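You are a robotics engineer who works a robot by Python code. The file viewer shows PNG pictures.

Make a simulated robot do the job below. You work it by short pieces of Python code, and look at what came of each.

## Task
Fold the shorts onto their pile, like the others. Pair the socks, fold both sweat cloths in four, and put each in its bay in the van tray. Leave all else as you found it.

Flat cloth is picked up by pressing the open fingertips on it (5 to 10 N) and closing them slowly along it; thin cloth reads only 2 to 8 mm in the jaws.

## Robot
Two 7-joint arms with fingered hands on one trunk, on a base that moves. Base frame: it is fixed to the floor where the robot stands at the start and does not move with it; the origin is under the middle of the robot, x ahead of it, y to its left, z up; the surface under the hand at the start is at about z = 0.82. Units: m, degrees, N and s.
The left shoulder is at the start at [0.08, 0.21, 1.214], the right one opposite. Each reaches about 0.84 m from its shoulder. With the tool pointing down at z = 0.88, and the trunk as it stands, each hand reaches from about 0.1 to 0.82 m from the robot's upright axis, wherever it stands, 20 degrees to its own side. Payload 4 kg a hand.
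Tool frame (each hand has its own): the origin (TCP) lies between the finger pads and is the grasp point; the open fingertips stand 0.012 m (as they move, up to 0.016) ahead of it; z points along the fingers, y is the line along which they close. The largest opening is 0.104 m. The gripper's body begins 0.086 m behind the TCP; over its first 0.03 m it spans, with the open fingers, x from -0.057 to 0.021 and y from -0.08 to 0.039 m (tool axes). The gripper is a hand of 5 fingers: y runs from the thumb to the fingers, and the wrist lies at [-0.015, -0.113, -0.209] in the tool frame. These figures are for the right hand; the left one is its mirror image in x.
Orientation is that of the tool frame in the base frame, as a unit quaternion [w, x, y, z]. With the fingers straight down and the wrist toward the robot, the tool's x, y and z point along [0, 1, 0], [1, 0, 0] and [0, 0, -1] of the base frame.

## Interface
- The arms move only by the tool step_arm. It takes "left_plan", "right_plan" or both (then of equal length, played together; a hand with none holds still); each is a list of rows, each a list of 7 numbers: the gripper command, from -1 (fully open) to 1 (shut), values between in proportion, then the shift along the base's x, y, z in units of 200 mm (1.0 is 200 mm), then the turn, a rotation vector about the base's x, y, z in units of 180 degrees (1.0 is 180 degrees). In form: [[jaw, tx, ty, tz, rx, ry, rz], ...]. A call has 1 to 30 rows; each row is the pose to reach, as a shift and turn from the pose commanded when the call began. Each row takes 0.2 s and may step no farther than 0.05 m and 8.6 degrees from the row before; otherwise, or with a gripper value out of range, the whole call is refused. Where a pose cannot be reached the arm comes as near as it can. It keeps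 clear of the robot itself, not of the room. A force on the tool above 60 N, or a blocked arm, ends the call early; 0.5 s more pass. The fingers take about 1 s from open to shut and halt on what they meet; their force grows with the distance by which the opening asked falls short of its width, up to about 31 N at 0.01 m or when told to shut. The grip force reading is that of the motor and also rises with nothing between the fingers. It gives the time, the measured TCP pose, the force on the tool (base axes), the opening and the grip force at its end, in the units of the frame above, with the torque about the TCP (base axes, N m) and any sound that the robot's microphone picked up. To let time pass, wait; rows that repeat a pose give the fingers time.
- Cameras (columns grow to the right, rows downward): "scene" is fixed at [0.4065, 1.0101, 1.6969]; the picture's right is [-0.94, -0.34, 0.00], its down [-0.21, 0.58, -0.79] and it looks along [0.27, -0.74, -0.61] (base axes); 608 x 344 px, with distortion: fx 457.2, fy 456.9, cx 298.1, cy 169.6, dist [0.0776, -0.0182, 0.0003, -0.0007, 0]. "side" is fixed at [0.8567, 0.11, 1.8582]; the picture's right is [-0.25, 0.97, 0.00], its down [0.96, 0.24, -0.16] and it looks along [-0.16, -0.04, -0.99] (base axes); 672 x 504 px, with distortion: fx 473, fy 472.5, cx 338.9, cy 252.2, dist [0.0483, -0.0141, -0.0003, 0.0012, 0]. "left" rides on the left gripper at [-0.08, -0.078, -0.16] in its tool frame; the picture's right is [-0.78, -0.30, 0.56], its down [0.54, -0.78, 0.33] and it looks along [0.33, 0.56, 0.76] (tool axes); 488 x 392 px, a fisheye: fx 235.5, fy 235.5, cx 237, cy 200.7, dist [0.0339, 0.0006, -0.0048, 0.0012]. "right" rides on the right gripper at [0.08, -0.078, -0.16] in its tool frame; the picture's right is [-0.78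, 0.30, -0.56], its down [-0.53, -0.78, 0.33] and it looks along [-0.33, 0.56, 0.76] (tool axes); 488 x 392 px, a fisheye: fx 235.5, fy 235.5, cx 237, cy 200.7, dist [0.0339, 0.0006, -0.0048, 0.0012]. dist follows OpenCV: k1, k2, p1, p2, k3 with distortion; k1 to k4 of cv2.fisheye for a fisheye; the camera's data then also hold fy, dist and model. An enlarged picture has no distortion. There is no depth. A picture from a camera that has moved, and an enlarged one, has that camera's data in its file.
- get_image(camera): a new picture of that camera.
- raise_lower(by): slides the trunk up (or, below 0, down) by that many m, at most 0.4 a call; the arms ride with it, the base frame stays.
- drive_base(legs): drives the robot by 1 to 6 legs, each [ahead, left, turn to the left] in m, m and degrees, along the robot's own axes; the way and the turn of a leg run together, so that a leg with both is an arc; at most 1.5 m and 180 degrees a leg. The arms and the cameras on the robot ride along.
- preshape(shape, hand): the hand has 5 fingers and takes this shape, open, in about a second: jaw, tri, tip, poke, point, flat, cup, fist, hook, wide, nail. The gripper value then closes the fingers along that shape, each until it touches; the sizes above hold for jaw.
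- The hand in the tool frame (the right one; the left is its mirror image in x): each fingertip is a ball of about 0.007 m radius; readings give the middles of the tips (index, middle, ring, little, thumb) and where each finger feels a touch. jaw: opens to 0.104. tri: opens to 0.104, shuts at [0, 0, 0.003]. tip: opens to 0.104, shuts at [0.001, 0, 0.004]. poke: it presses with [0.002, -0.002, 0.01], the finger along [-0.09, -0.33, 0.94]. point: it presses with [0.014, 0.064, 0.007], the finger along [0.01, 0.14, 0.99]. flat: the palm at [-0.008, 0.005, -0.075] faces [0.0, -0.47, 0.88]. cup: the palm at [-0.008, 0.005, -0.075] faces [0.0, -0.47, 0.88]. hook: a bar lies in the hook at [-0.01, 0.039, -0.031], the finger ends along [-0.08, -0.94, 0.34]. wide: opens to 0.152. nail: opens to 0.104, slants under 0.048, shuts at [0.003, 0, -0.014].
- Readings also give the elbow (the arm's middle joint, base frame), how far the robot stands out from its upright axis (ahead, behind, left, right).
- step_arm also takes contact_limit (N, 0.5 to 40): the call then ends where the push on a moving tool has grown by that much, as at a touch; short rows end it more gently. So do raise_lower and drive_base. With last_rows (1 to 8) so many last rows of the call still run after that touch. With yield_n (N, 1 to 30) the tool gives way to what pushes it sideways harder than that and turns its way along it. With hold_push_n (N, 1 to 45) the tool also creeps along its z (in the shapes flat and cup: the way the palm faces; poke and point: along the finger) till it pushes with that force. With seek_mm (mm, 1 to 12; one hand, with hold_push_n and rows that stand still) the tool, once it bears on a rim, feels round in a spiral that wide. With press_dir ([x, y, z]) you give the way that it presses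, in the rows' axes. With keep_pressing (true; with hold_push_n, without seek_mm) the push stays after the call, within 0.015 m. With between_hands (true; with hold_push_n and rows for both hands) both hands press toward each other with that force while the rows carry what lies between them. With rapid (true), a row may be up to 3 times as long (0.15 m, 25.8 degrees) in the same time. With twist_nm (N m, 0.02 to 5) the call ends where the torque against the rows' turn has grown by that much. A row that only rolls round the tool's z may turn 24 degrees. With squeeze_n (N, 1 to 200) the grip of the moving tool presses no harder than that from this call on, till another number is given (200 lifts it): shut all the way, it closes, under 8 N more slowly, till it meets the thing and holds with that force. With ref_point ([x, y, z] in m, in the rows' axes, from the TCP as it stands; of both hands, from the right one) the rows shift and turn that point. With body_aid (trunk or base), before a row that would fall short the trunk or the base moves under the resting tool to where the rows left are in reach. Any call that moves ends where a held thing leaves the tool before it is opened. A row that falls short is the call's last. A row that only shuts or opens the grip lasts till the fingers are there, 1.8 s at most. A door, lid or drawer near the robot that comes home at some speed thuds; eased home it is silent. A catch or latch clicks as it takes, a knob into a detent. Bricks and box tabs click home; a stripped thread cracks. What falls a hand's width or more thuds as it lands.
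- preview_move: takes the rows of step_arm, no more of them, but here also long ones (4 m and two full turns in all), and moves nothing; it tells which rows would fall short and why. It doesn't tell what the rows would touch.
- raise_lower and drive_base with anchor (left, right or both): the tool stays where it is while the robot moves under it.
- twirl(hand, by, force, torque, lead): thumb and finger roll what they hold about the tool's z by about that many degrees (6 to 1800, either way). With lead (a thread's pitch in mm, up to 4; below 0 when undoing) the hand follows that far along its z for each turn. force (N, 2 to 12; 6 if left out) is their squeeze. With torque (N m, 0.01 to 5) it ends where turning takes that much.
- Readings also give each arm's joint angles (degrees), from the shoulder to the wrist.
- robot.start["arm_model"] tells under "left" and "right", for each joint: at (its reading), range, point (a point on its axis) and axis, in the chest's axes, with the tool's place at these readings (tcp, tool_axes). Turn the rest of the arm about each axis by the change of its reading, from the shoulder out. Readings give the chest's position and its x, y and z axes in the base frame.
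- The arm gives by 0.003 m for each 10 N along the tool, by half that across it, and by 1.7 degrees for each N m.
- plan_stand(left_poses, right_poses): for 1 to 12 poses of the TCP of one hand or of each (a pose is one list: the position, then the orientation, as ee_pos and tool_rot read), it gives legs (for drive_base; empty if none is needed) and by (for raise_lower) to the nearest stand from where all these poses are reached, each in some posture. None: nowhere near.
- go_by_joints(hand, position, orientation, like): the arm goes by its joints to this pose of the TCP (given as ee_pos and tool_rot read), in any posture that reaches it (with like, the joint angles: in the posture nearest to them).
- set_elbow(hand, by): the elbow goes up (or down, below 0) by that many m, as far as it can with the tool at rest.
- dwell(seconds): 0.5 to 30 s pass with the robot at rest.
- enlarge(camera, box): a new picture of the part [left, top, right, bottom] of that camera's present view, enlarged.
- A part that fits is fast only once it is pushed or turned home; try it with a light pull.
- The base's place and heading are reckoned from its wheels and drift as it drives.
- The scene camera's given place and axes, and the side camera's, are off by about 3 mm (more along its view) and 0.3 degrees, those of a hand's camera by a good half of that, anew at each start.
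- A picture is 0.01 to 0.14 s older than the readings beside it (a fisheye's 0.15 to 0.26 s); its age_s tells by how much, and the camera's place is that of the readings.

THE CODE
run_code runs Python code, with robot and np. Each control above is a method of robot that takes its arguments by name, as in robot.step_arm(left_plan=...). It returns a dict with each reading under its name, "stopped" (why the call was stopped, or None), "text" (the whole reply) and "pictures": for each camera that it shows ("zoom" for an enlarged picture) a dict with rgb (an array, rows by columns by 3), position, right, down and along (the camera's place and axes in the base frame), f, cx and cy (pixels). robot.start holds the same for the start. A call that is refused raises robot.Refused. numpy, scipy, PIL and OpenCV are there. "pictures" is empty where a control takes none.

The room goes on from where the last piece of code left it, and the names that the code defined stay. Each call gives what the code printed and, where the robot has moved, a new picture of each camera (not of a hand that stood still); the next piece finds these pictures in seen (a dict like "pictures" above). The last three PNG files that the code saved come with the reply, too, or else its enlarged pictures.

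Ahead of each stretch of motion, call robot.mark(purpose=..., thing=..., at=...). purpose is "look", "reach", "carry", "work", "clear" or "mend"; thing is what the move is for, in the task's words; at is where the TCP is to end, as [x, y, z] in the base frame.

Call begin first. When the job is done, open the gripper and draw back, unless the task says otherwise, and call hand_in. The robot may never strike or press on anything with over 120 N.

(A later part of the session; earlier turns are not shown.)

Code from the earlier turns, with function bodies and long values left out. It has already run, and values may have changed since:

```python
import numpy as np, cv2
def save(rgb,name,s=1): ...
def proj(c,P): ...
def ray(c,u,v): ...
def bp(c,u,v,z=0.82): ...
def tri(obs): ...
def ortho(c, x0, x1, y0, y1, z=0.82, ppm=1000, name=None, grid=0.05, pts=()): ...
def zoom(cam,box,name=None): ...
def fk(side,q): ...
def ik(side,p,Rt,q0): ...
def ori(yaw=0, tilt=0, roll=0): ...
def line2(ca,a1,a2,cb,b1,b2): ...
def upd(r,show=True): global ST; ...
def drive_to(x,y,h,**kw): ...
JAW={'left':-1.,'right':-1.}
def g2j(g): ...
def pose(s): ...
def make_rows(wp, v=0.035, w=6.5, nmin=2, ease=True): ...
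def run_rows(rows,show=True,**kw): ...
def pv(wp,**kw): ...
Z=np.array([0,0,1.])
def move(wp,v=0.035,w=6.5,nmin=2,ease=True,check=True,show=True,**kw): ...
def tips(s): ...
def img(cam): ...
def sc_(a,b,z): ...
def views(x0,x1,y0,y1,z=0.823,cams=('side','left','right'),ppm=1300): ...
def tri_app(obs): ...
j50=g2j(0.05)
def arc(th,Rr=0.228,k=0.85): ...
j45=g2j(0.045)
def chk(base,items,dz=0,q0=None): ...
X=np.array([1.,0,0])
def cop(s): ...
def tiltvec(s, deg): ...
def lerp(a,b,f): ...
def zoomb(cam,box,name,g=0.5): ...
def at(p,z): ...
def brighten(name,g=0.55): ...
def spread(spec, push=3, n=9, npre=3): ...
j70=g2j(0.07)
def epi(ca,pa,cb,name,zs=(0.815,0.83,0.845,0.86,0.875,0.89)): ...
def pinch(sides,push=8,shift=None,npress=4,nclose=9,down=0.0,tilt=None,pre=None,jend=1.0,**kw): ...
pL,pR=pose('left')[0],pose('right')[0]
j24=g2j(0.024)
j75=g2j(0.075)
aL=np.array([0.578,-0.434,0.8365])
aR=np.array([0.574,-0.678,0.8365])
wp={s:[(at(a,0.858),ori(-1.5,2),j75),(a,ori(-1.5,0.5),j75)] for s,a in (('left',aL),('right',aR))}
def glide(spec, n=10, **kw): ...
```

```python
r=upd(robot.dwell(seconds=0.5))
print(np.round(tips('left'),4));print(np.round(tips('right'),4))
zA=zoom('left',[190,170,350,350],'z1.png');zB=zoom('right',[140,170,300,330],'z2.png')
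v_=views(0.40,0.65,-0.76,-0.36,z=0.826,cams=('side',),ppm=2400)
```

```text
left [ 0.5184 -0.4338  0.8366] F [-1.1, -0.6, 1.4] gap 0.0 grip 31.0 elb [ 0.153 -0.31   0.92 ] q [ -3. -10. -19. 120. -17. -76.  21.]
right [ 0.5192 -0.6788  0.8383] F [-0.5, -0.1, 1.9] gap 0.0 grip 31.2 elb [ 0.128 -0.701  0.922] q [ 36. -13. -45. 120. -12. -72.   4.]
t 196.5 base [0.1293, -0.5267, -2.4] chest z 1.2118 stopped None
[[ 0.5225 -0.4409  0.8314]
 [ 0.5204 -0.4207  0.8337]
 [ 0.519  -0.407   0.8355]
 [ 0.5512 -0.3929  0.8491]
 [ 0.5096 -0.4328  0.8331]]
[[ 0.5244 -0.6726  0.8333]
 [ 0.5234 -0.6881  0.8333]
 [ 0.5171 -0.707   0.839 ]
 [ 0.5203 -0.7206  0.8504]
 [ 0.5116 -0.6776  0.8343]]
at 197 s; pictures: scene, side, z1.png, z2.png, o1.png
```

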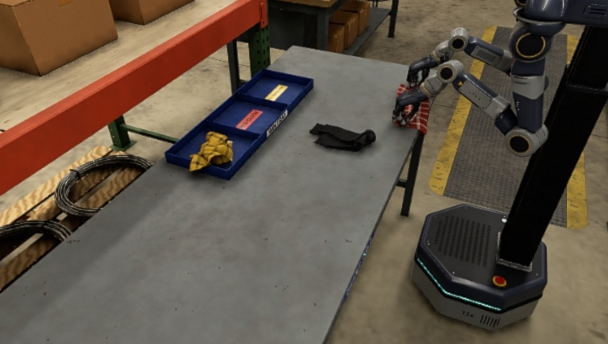

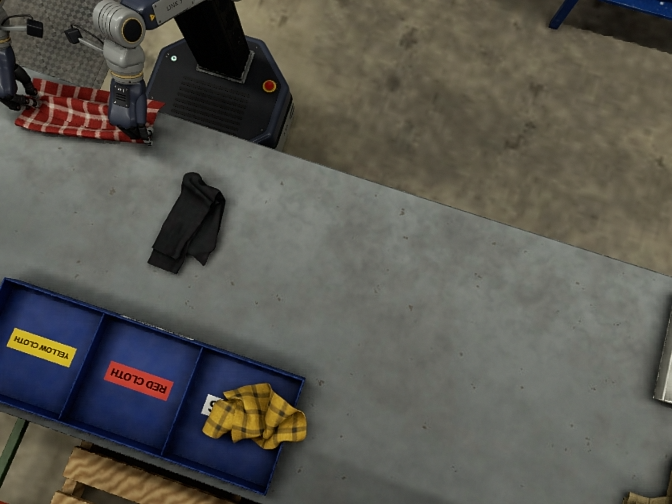

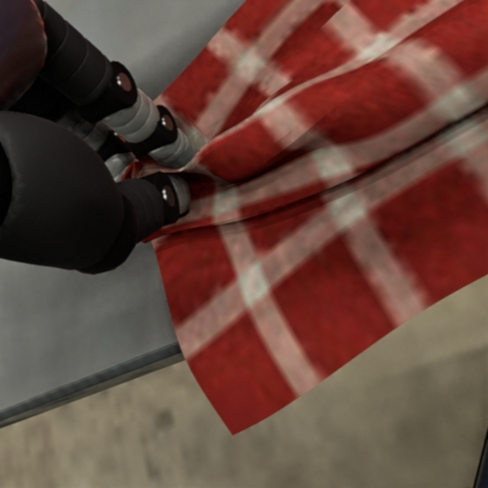

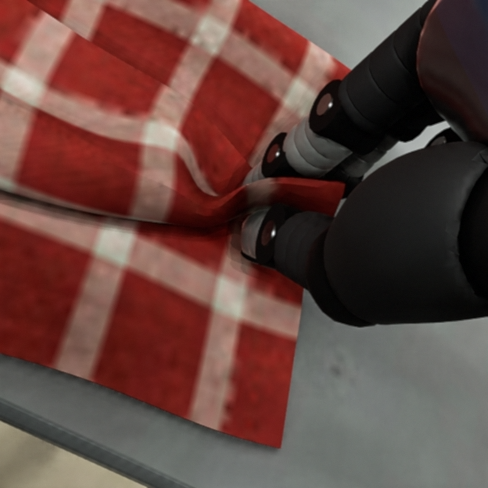

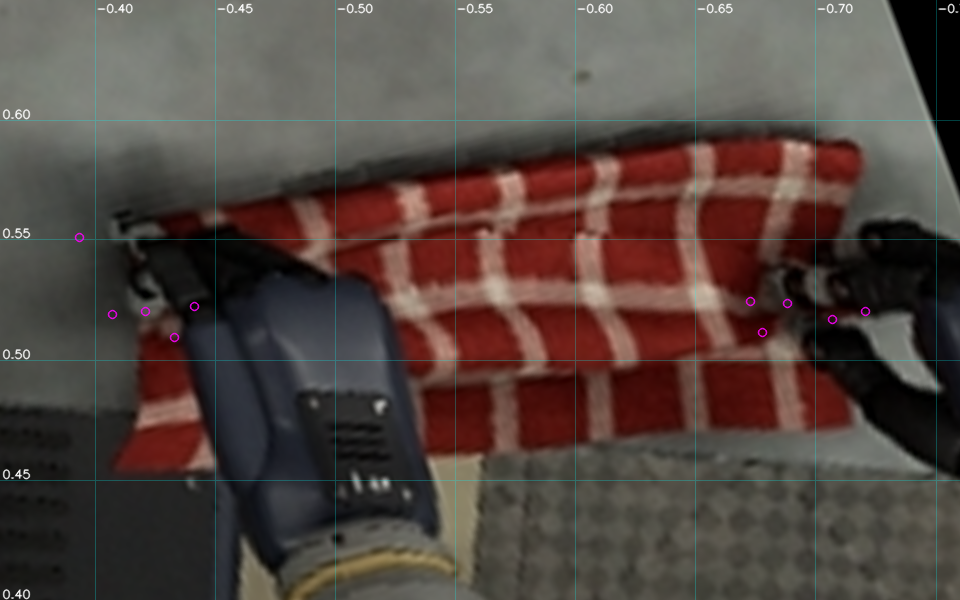

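```python
robot.mark(purpose='mend',thing='red sweat cloth',at=[0.715,-0.44,0.96])
wp={s:[([0.526,y,0.87],ori(-1.5,5),1),([0.585,y-0.002,0.935],ori(-2,14),1),([0.715,y-0.006,0.96],ori(-2,22),1)] for s,y in (('left',-0.4335),('right',-0.679))}
r=move(wp,v=0.02)
v_=views(0.45,0.85,-0.78,-0.33,z=0.819,cams=('left','side'),ppm=1600)
zB=zoom('scene',[335,60,425,135],'z3.png')
```

```text
left [ 0.7138 -0.4384  0.9597] F [-0.7, -0.1, 0.0] gap 0.0 grip 30.7 elb [ 0.314 -0.321  0.926] q [ -2.  22. -16. 104. -12. -69.  19.]
right [ 0.7177 -0.6835  0.9561] F [0.2, 1.1, 0.8] gap 0.0 grip 31.3 elb [ 0.313 -0.817  0.942] q [ 25.  29. -46. 101.  -3. -68.  28.]
t 200.5 base [0.1293, -0.5267, -2.4] chest z 1.2136 stopped None
at 201 s; pictures: scene, right, left, side, o1.png, o2.png, z3.png
```

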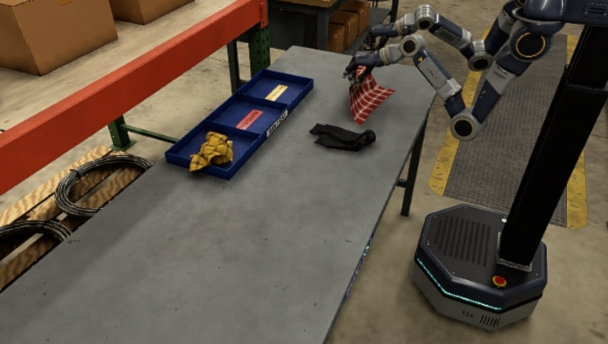

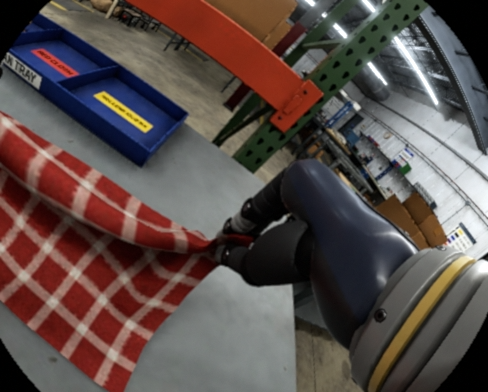

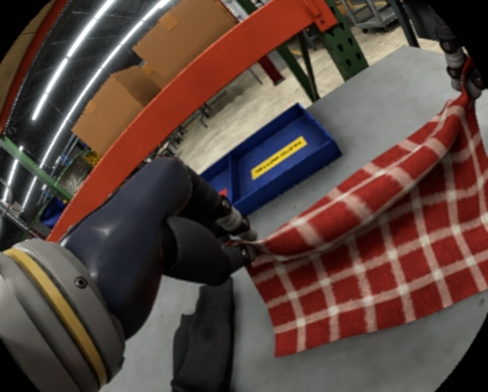

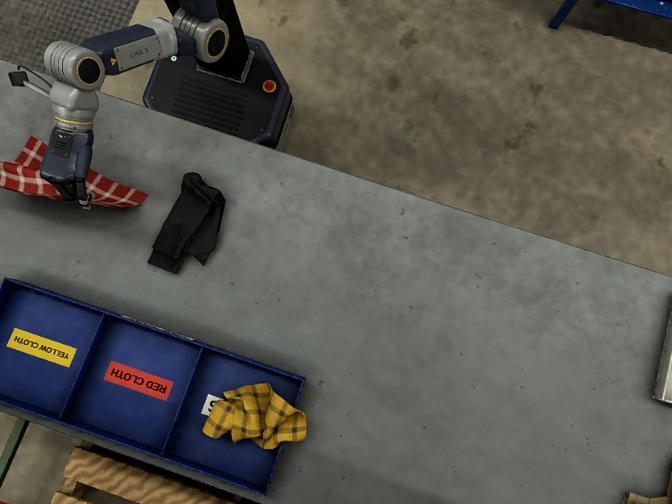

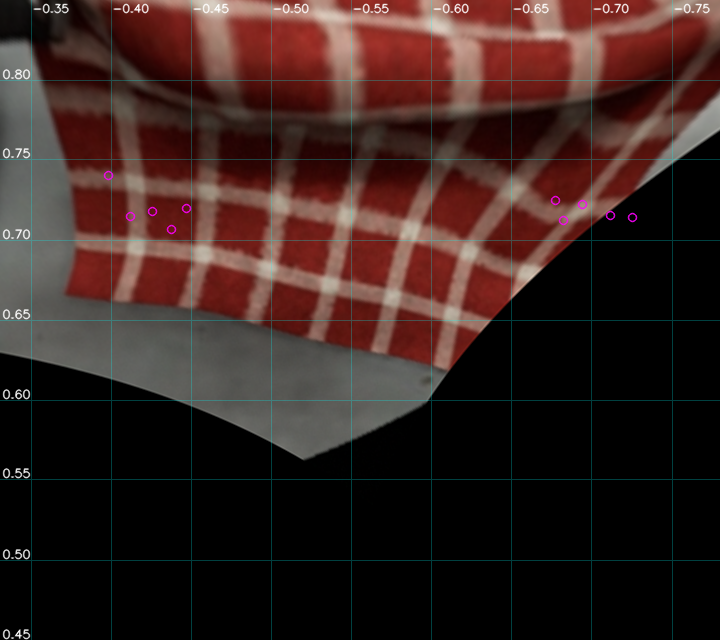

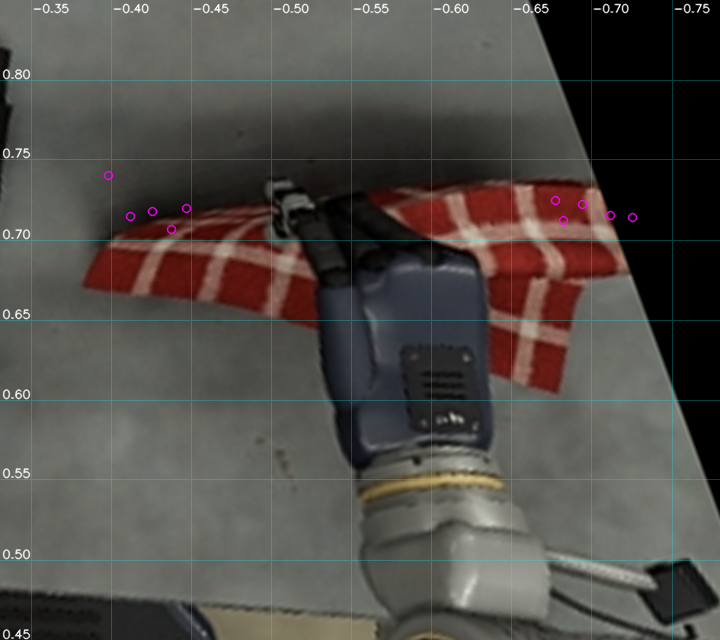

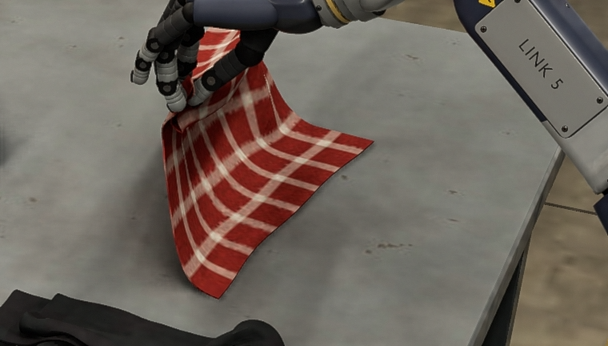

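```python
zA=zoom('left',[200,170,400,370],'z1.png');zB=zoom('right',[70,190,270,392],'z2.png');zC=zoom('scene',[335,55,395,130],'z3.png')
```

```text
at 201 s; pictures: z1.png, z2.png, z3.png
```

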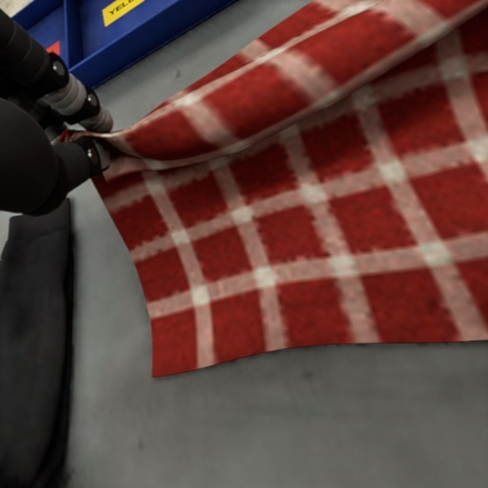

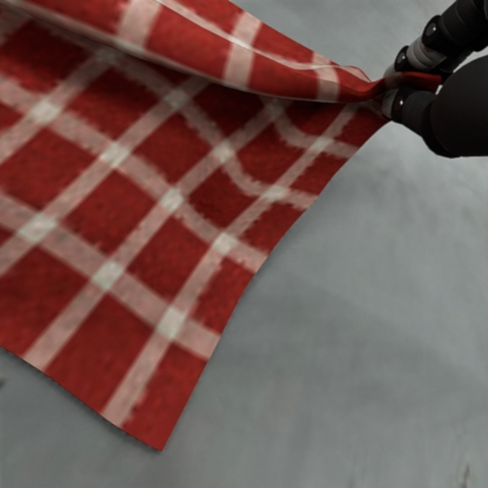

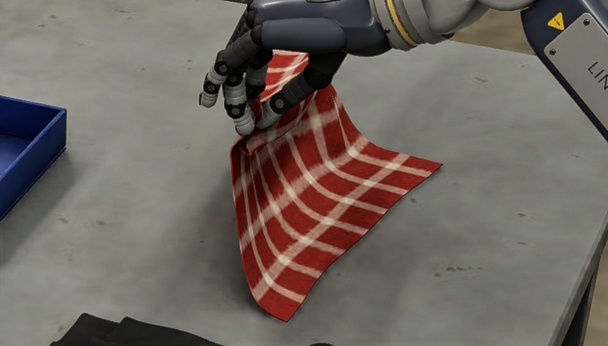

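```python
robot.mark(purpose='mend',thing='red sweat cloth',at=[0.745,-0.44,0.848])
wp={'left':[([0.73,-0.441,0.91],ori(2,18),1),([0.745,-0.442,0.848],ori(4,18),1)],'right':[([0.75,-0.684,0.91],ori(2,18),1),([0.772,-0.684,0.848],ori(4,18),1)]}
r=move(wp,v=0.018,show=False)
pL,pR=pose('left')[0],pose('right')[0]
wp={s:[(p-X*0.004+Z*0.006,ori(2,14),j50),(p-X*0.004+Z*0.06,ori(0,8),j70)] for s,p in (('left',pL),('right',pR))}
r=move(wp,v=0.014)
v_=views(0.52,0.92,-0.78,-0.33,z=0.822,cams=('left','right'),ppm=1800)
zB=zoom('scene',[325,70,415,135],'z3.png')
```

```text
left [ 0.7409 -0.4439  0.909 ] F [0.0, 0.4, 0.0] gap 0.0705 grip 0.1 elb [ 0.358 -0.331  0.947] q [ -3.  31. -14.  87.  -8. -75.  20.]
right [ 0.7664 -0.6859  0.9096] F [0.5, -0.5, 0.0] gap 0.0681 grip 0.0 elb [ 0.374 -0.826  0.983] q [ 19.  42. -44.  79.  12. -68.  24.]
t 205.4 base [0.1293, -0.5267, -2.4] chest z 1.2134 stopped None
at 205 s; pictures: scene, right, left, side, o1.png, o2.png, z3.png
```

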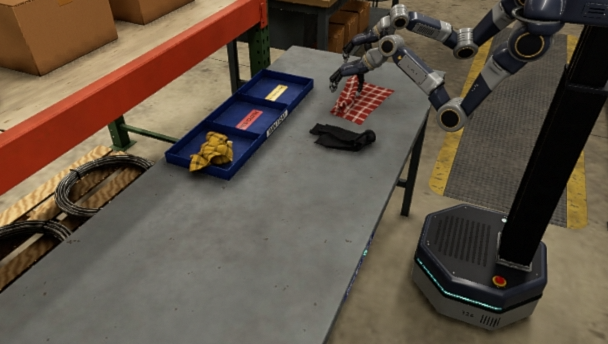

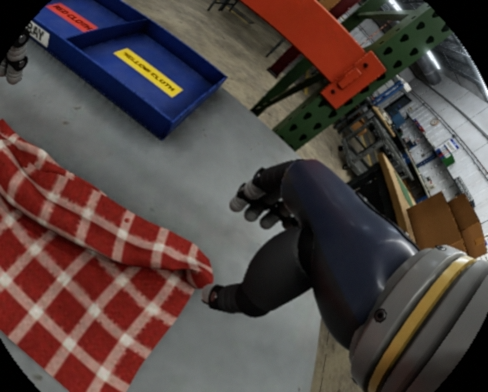

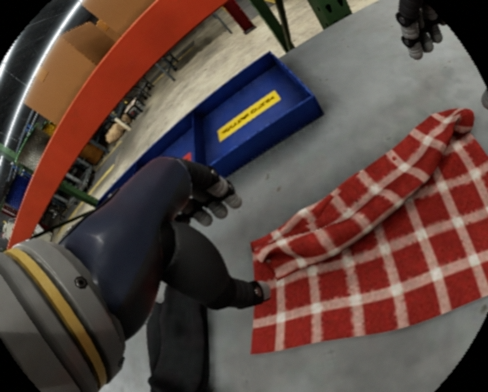

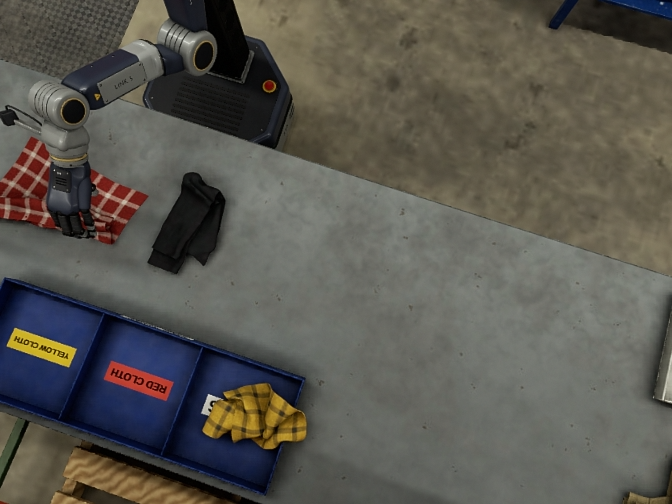

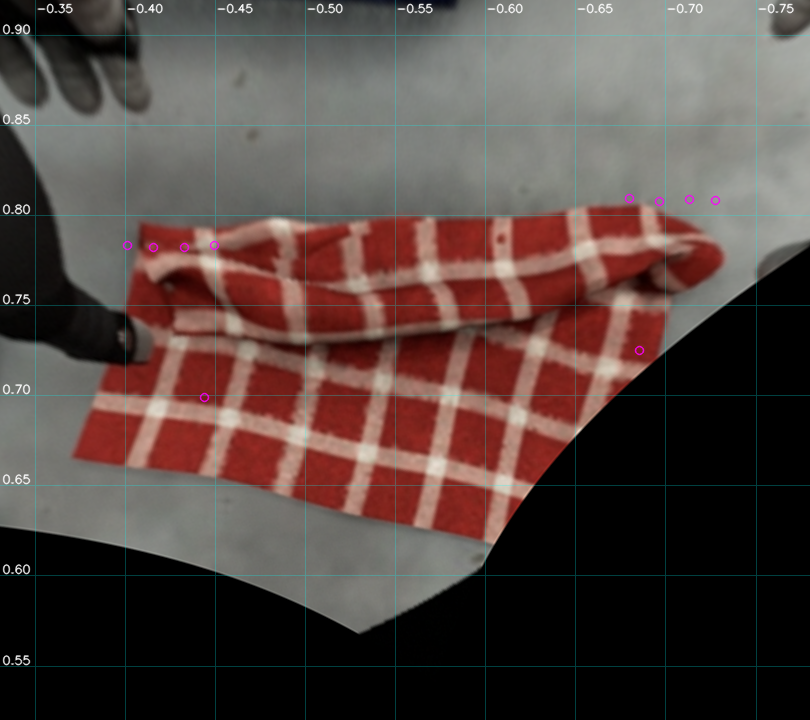

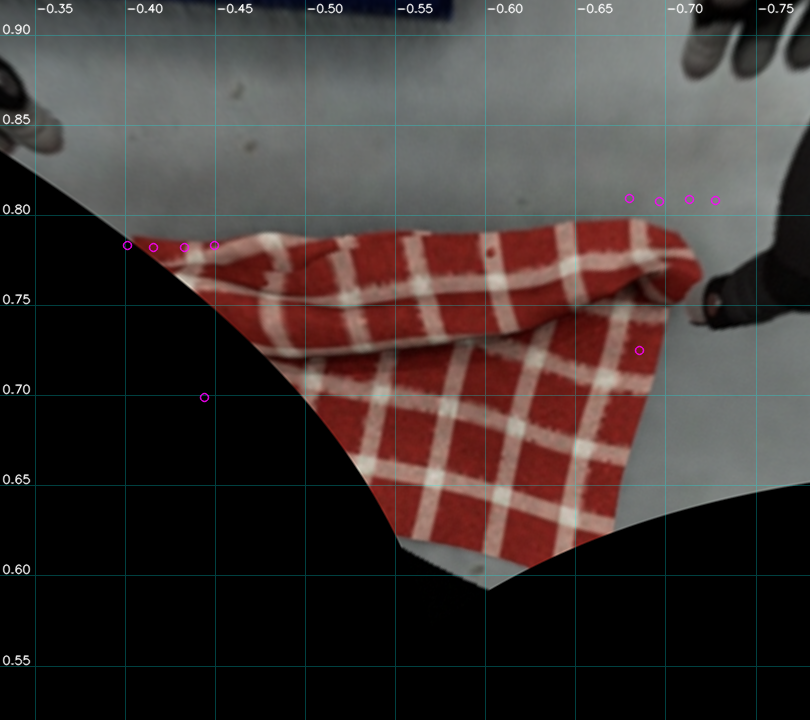

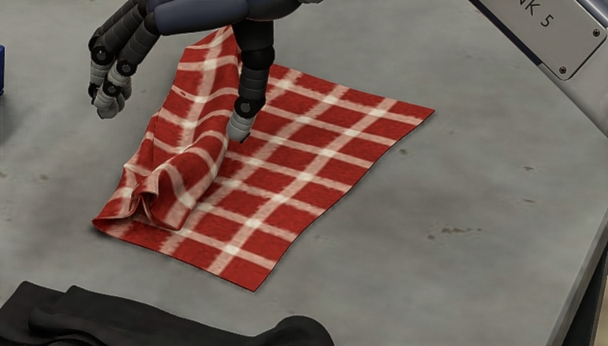

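```python
import inspect
print(pose('left'),pose('right'))
views(0.5,1.0,-0.85,-0.15,0.82,['side','left','right'],1400)
```

```text
(array([ 0.7409, -0.4439,  0.909 ]), array([[-0.00452321,  0.99058364,  0.13683419],
       [ 0.999982  ,  0.00394131,  0.00452321],
       [ 0.00394131,  0.13685219, -0.99058364]])) (array([ 0.7664, -0.6859,  0.9096]), array([[-9.86611767e-03,  9.88727434e-01,  1.49401210e-01],
       [ 9.99951054e-01,  9.86611767e-03,  7.41182476e-04],
       [-7.41182476e-04,  1.49401210e-01, -9.88776380e-01]]))
at 205 s; pictures: o1.png, o2.png, o3.png
```

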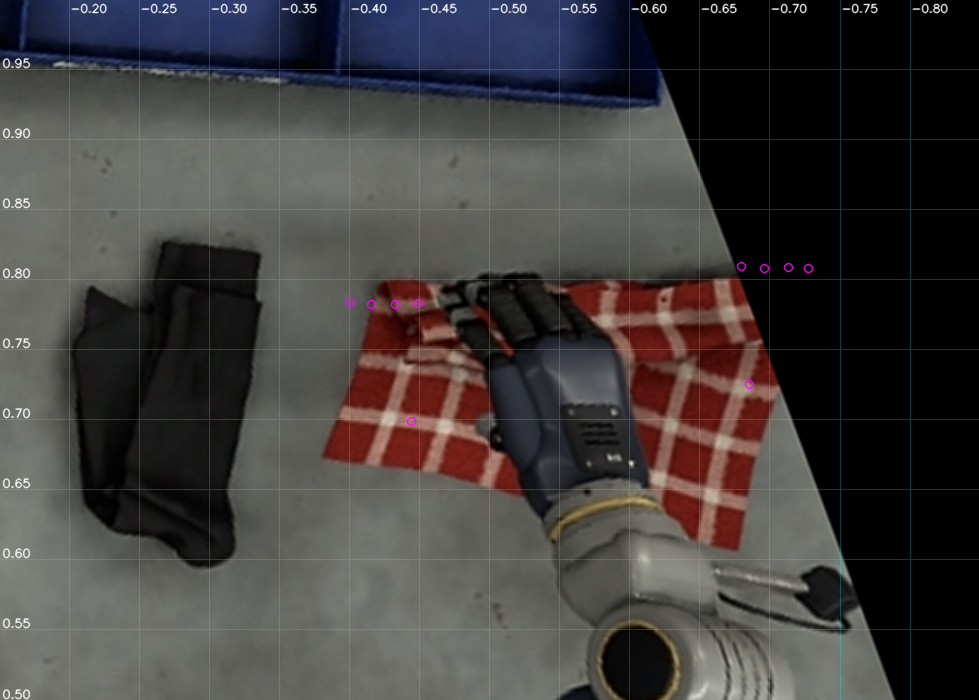

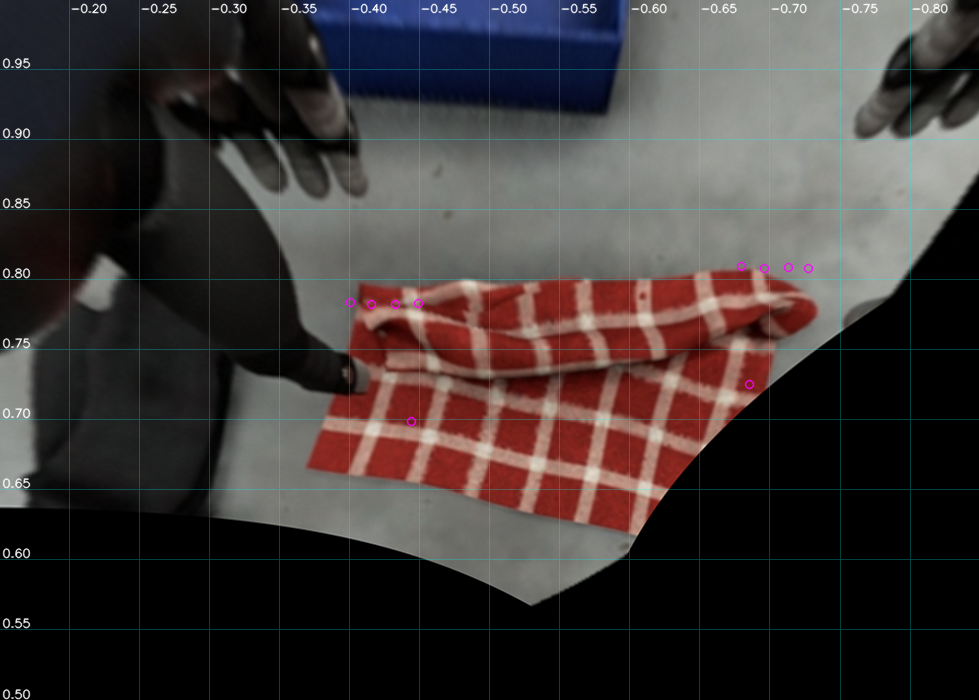

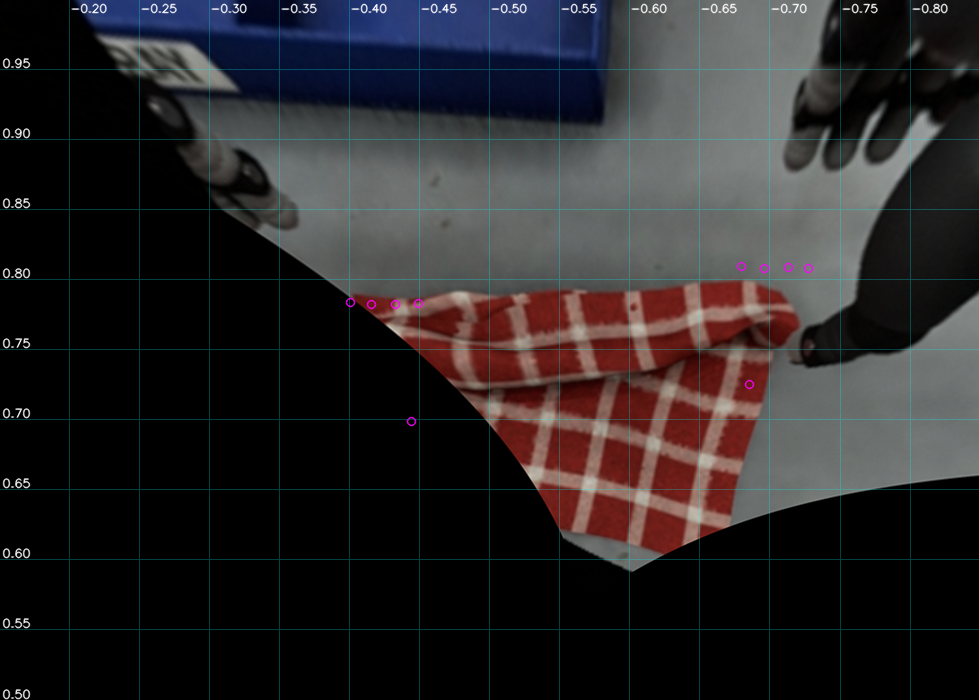

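```python
pL=np.array([0.690,-0.409,0.840]);pR=np.array([0.638,-0.641,0.840])
robot.mark(purpose='mend',thing='red sweat cloth',at=[0.690,-0.409,0.832])
r=move({'left':[(pL+[0.008,-0.004,0.025],ori(-11,2),j45),(pL,ori(-12.7,0.2),j45)],'right':[(pR+[0.02,-0.006,0.025],ori(-11,2),j45),(pR,ori(-12.7,0.2),j45)]})
print(tips('left'),tips('right'))
views(0.5,0.9,-0.8,-0.3,0.821,['side','left','right'],1800)
```

```text
left [ 0.6902 -0.407   0.8386] F [-0.4, -0.5, 0.0] gap 0.0441 grip 0.0 elb [ 0.313 -0.313  0.929] q [  5.  21. -12.  89.   6. -73.  -1.]
right [ 0.6386 -0.6404  0.8391] F [0.2, 0.3, 0.6] gap 0.0458 grip 0.2 elb [ 0.298 -0.792  0.933] q [ 17.  23. -50.  95.  -8. -83.  45.]
t 207.1 base [0.1293, -0.5267, -2.4] chest z 1.2136 stopped None
[[ 0.7170054  -0.41879009  0.83498279]
 [ 0.72243421 -0.40309399  0.83455784]
 [ 0.72603552 -0.38534284  0.83901624]
 [ 0.73104878 -0.37208586  0.8516977 ]
 [ 0.66082265 -0.40100686  0.83482326]] [[ 0.6688591  -0.64094821  0.83520819]
 [ 0.66538037 -0.65769677  0.83566   ]
 [ 0.6615112  -0.67436187  0.83861194]
 [ 0.66040835 -0.68841223  0.85127215]
 [ 0.60816438 -0.63352946  0.8364095 ]]
at 207 s; pictures: scene, right, left, side, o1.png, o2.png, o3.png
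```

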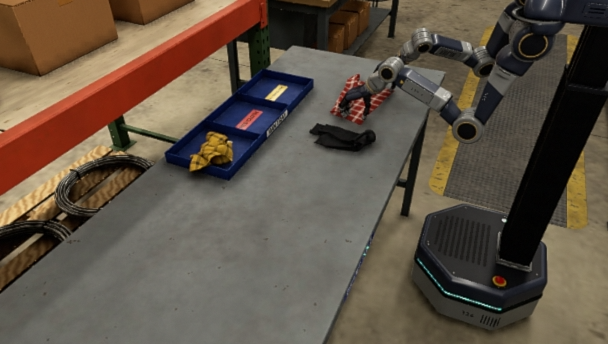

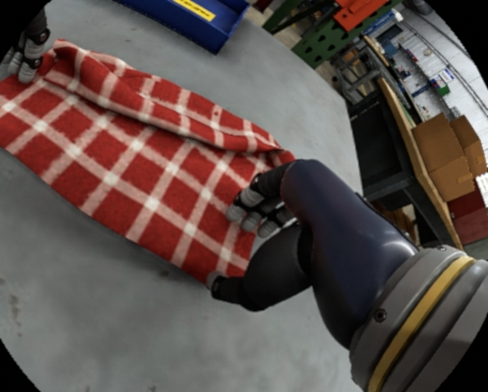

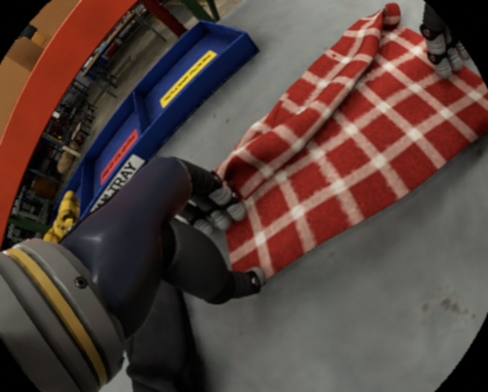

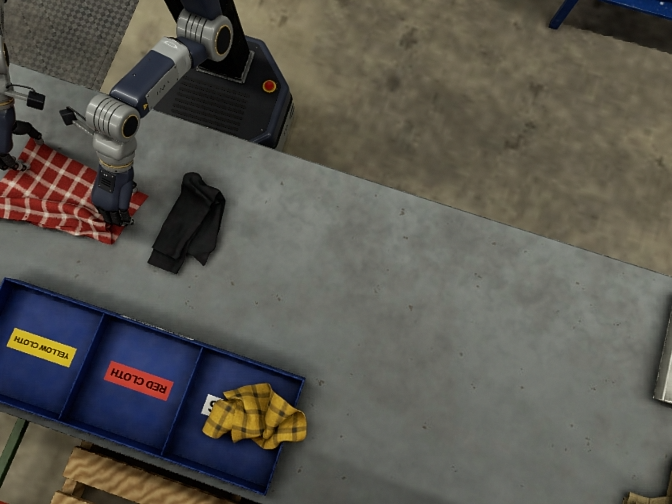

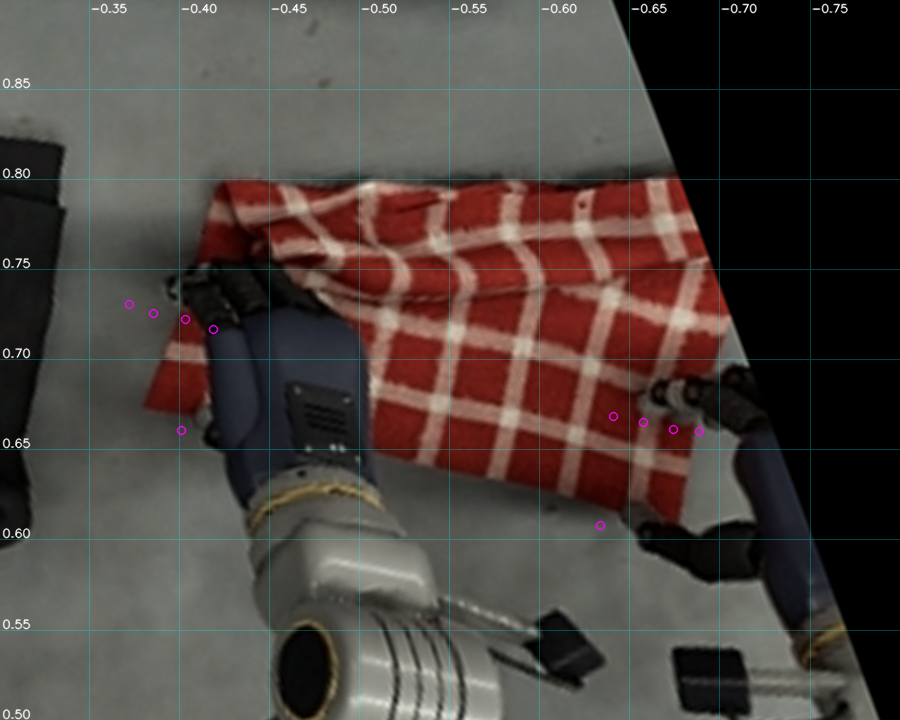

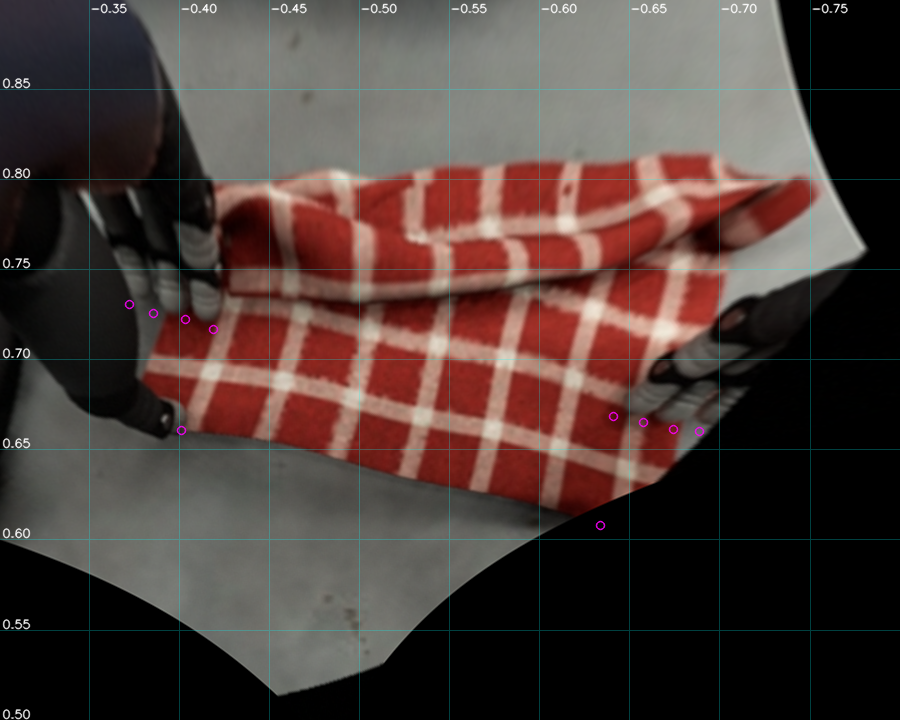

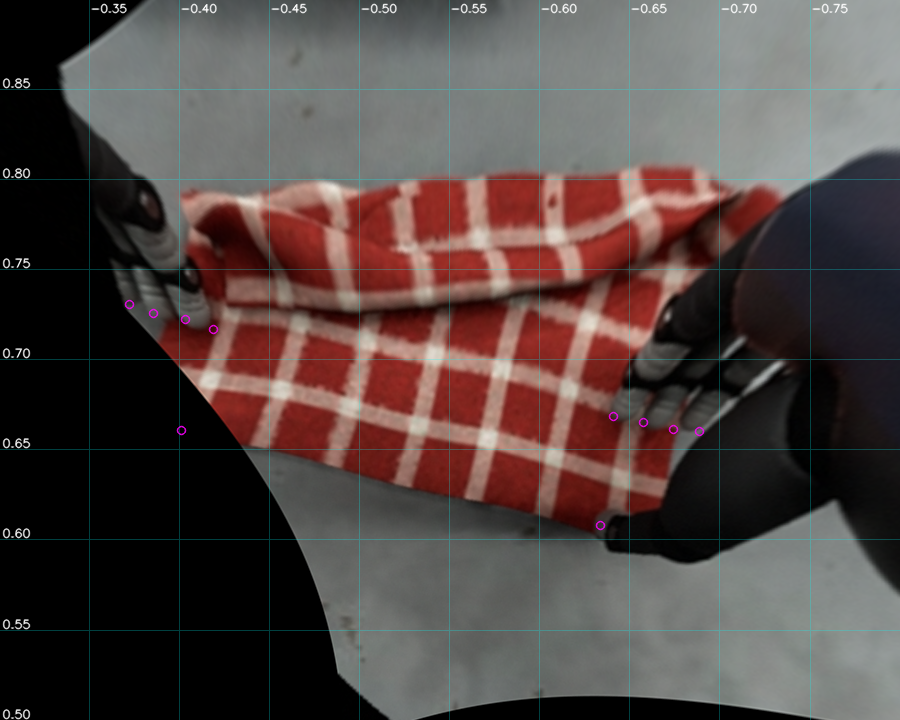

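```python
n=np.array([0.975,-0.22,0])
robot.mark(purpose='mend',thing='red sweat cloth',at=[0.694,-0.41,0.832])
r=pinch(['left','right'],push=8,down=0.003,pre={'left':n*0.005,'right':n*0.005})
print(tips('left'),tips('right'))
zoom('left',[170,150,330,330],'a.png');zoom('right',[160,140,320,320],'b.png')
```

```text
left [ 0.6959 -0.4086  0.8322] F [0.1, -0.6, 1.9] gap 0.0221 grip 6.4 elb [ 0.314 -0.312  0.926] q [  4.  21. -12.  88.   6. -71.  -1.]
right [ 0.6444 -0.6414  0.8323] F [-1.5, -0.2, 6.5] gap 0.032 grip 0.1 elb [ 0.294 -0.792  0.931] q [ 17.  23. -50.  93.  -8. -81.  45.]
t 209.2 base [0.1292, -0.5267, -2.4] chest z 1.2129 stopped stopped in row 6 (right hand): the held thing left the tool; the commanded pose is now the measured one
[[ 0.70875283 -0.41786415  0.82981668]
 [ 0.71616096 -0.40136726  0.82904704]
 [ 0.71592886 -0.3844218   0.83237079]
 [ 0.72119727 -0.36979361  0.84488119]
 [ 0.68488309 -0.40711291  0.83074186]] [[ 0.67191889 -0.64160113  0.82698301]
 [ 0.66624594 -0.65712806  0.82837661]
 [ 0.66293034 -0.67434438  0.83208945]
 [ 0.66114698 -0.68857704  0.84462783]
 [ 0.62183242 -0.63614261  0.8291832 ]]
at 209 s; pictures: scene, right, left, side, a.png, b.png
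```

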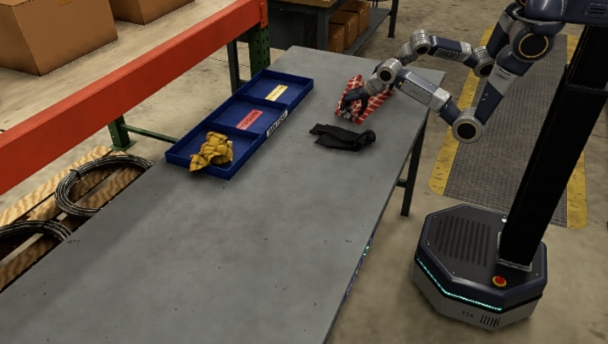

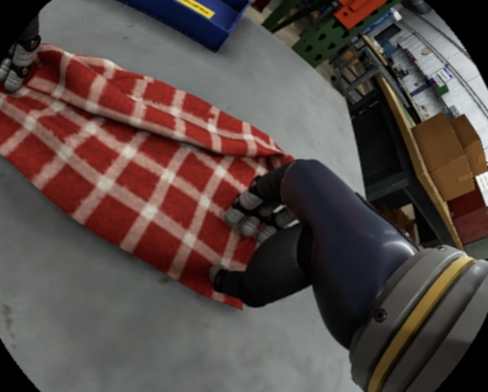

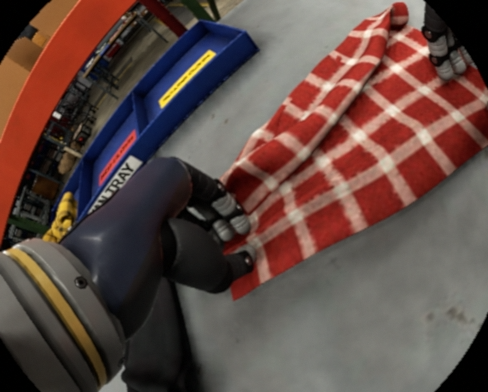

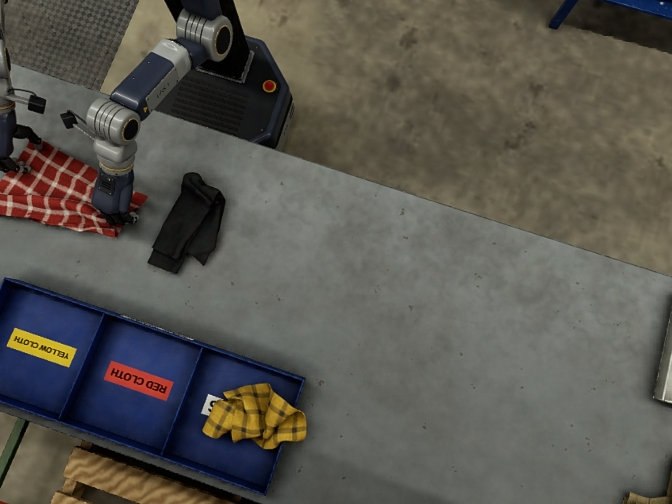

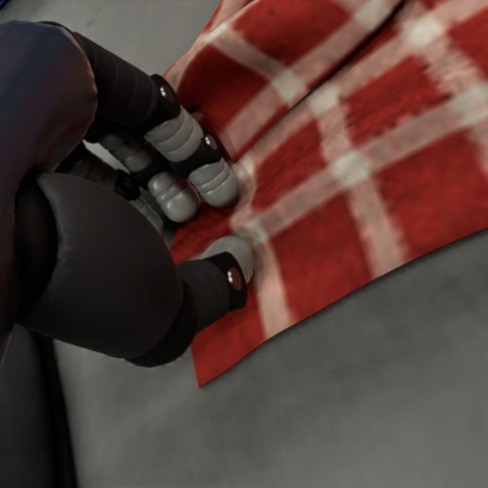

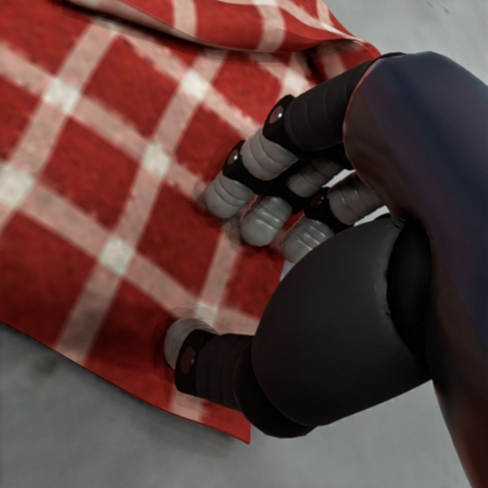

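```python
print(JAW,g2j(0.022),g2j(0.032));print(r['text'])
```

```text
{'left': 1.0, 'right': 1.0} 0.5769230769230769 0.3846153846153846
time: 209.2
left_ee_pos: [0.6959, -0.4086, 0.8322]
left_tool_rot: [0.006, 0.779, 0.627, 0.004]
left_ft_force: [0.1, -0.6, 1.9]
left_mean force: [0.02, -0.03, 7.11]
left_moment: [-0.01, 0.02, 0.01]
left_finger_gap: 0.0221
left_finger_force: 6.4
left_shape: jaw
left_fingertips: [[-0.0063, 0.0145, 0.0026], [0.0114, 0.0182, 0.0034], [0.0279, 0.0144, 0.0], [0.0433, 0.0166, -0.0125], [-0.0009, -0.0111, 0.0013]]
left_joint angles: [4.5, 21.4, -12.5, 87.5, 5.6, -70.6, -1.2]
left_elbow: [0.3136, -0.3121, 0.926]
right_ee_pos: [0.6444, -0.6414, 0.8323]
right_tool_rot: [0.002, 0.783, 0.622, 0.005]
right_ft_force: [-1.5, -0.2, 6.5]
right_mean force: [0.27, -0.26, 6.94]
right_moment: [0.01, -0.04, -0.02]
right_finger_gap: 0.032
right_finger_force: 0.1
right_shape: jaw
right_fingertips: [[0.006, 0.0268, 0.0056], [-0.0104, 0.0248, 0.0041], [-0.0279, 0.0255, 0.0003], [-0.0421, 0.0271, -0.0123], [0.0, -0.0232, 0.0029]]
right_joint angles: [17.0, 23.3, -49.7, 93.1, -8.1, -80.9, 44.6]
right_elbow: [0.2942, -0.7916, 0.9306]
left joints allow a turn about the tool's z of: [130.0, -150.0]
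right joints allow a turn about the tool's z of: [70.0, -200.0]
trunk travel left (down, up): [-0.588, 0.252]
robot x, y, heading: [0.1292, -0.5267, -2.4]
stands out: [0.619, 0.27, 0.28, 0.321]
chest position: [0.1315, -0.5267, 1.2129]
chest axes: [[0.999, -0.0439, -0.0016], [0.0439, 0.999, -0.0002], [0.0017, 0.0001, 1.0]]
stopped in row 6 (right hand): the held thing left the tool; the commanded pose is now the measured one
at 209 s; pictures: none, as the robot has not moved
```

```python
JAW['left']=0.6;JAW['right']=0.4
robot.mark(purpose='mend',thing='red sweat cloth',at=[0.696,-0.409,0.832])
r=pinch(['left','right'],push=9,down=0.0,npress=1,nclose=7,tilt={'right':1.5})
print(tips('left'),tips('right'))
zoom('left',[170,150,330,330],'a.png');zoom('right',[160,140,320,320],'b.png')
```

```text
left [ 0.6973 -0.4093  0.8311] F [6.1, 1.6, 10.3] gap 0.0028 grip 31.0 elb [ 0.314 -0.312  0.926] q [  4.  21. -12.  87.   6. -70.  -1.]
right [ 0.6445 -0.6417  0.8312] F [0.8, -1.0, 10.0] gap 0.003 grip 31.0 elb [ 0.289 -0.791  0.931] q [ 17.  22. -50.  93. -10. -79.  45.]
t 217.5 base [0.1293, -0.5267, -2.4] chest z 1.2146 stopped None
[[ 0.70405599 -0.41808835  0.82723975]
 [ 0.70737662 -0.40109789  0.82865312]
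 [ 0.70629969 -0.38261735  0.83065063]
 [ 0.71198715 -0.36804928  0.84284547]
 [ 0.69216371 -0.41082726  0.83039575]] [[ 0.65341877 -0.63718144  0.82745058]
 [ 0.64653582 -0.65314894  0.82953955]
 [ 0.64181763 -0.66971661  0.83062173]
 [ 0.63934271 -0.68337052  0.84299451]
 [ 0.64187436 -0.64006681  0.83178201]]
at 218 s; pictures: scene, right, left, side, a.png, b.png
```

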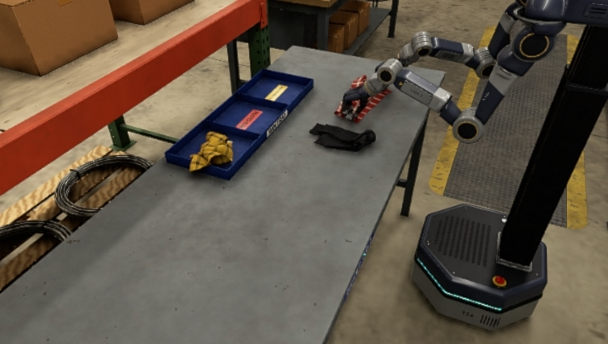

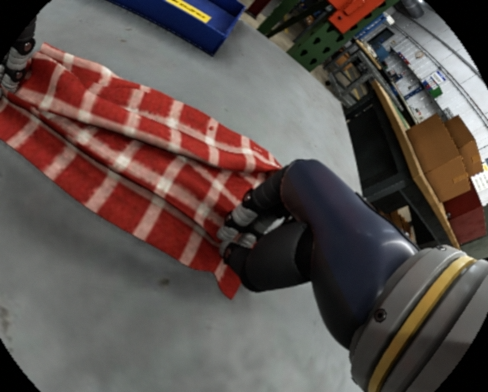

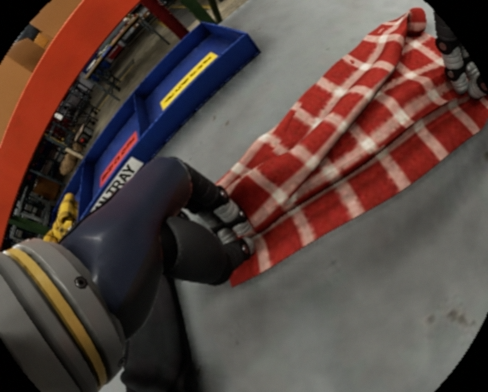

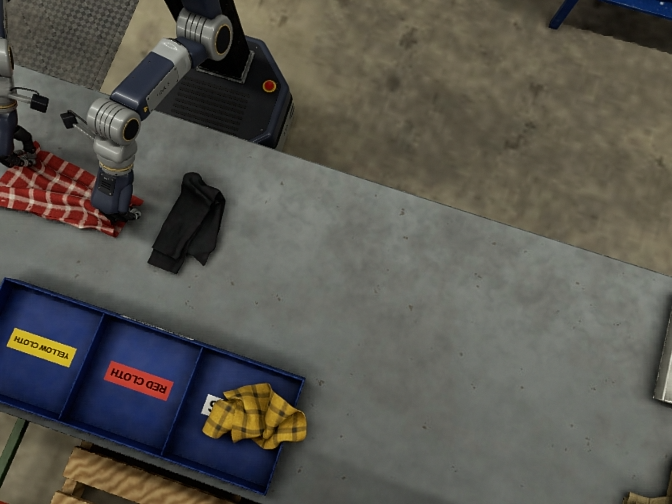

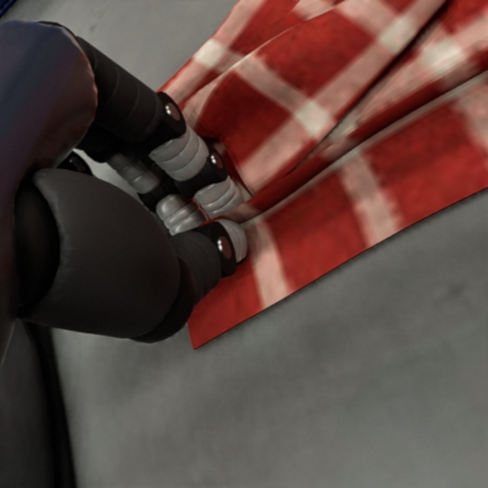

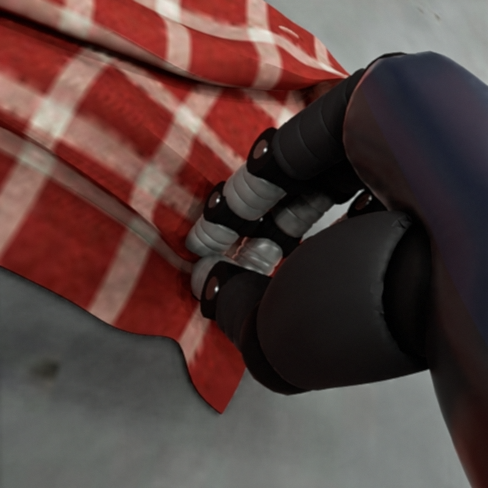

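```python
def pair(c,yaw,sep):
    a=np.radians(yaw);e=np.array([-np.sin(a),np.cos(a),0])*sep/2
    c=np.asarray(c,float);return c+e,c-e
def pairpath(lst,sep,jaw=None):
    wp={'left':[],'right':[]}
    for it in lst:
        c,yaw,tilt=it[:3];j=it[3] if len(it)>3 else jaw
        a,b=pair(c,yaw,sep)
        wp['left'].append((a,ori(yaw,tilt),j));wp['right'].append((b,ori(yaw,tilt),j))
    return wp
robot.mark(purpose='mend',thing='red sweat cloth',at=[0.85,-0.416,1.115])
r=move(pairpath([([0.678,-0.526,0.87],-12,2),([0.75,-0.53,1.0],-7,12),([0.845,-0.535,1.115],-3,22)],0.238),v=0.03)
zoom('scene',[290,0,470,135],'a.png')
```

```text
left [ 0.8512 -0.4149  1.1073] F [-0.2, -0.7, 0.0] gap 0.0016 grip 31.4 elb [ 0.469 -0.332  1.045] q [ -1.  60. -10.  74.   0. -76.  10.]
right [ 0.8386 -0.6528  1.1087] F [0.0, 0.2, 0.4] gap 0.0001 grip 31.5 elb [ 0.461 -0.799  1.078] q [  8.  67. -36.  72.  10. -76.  30.]
t 221.1 base [0.1293, -0.5267, -2.4] chest z 1.2132 stopped None
at 221 s; pictures: scene, right, left, side, a.png
```

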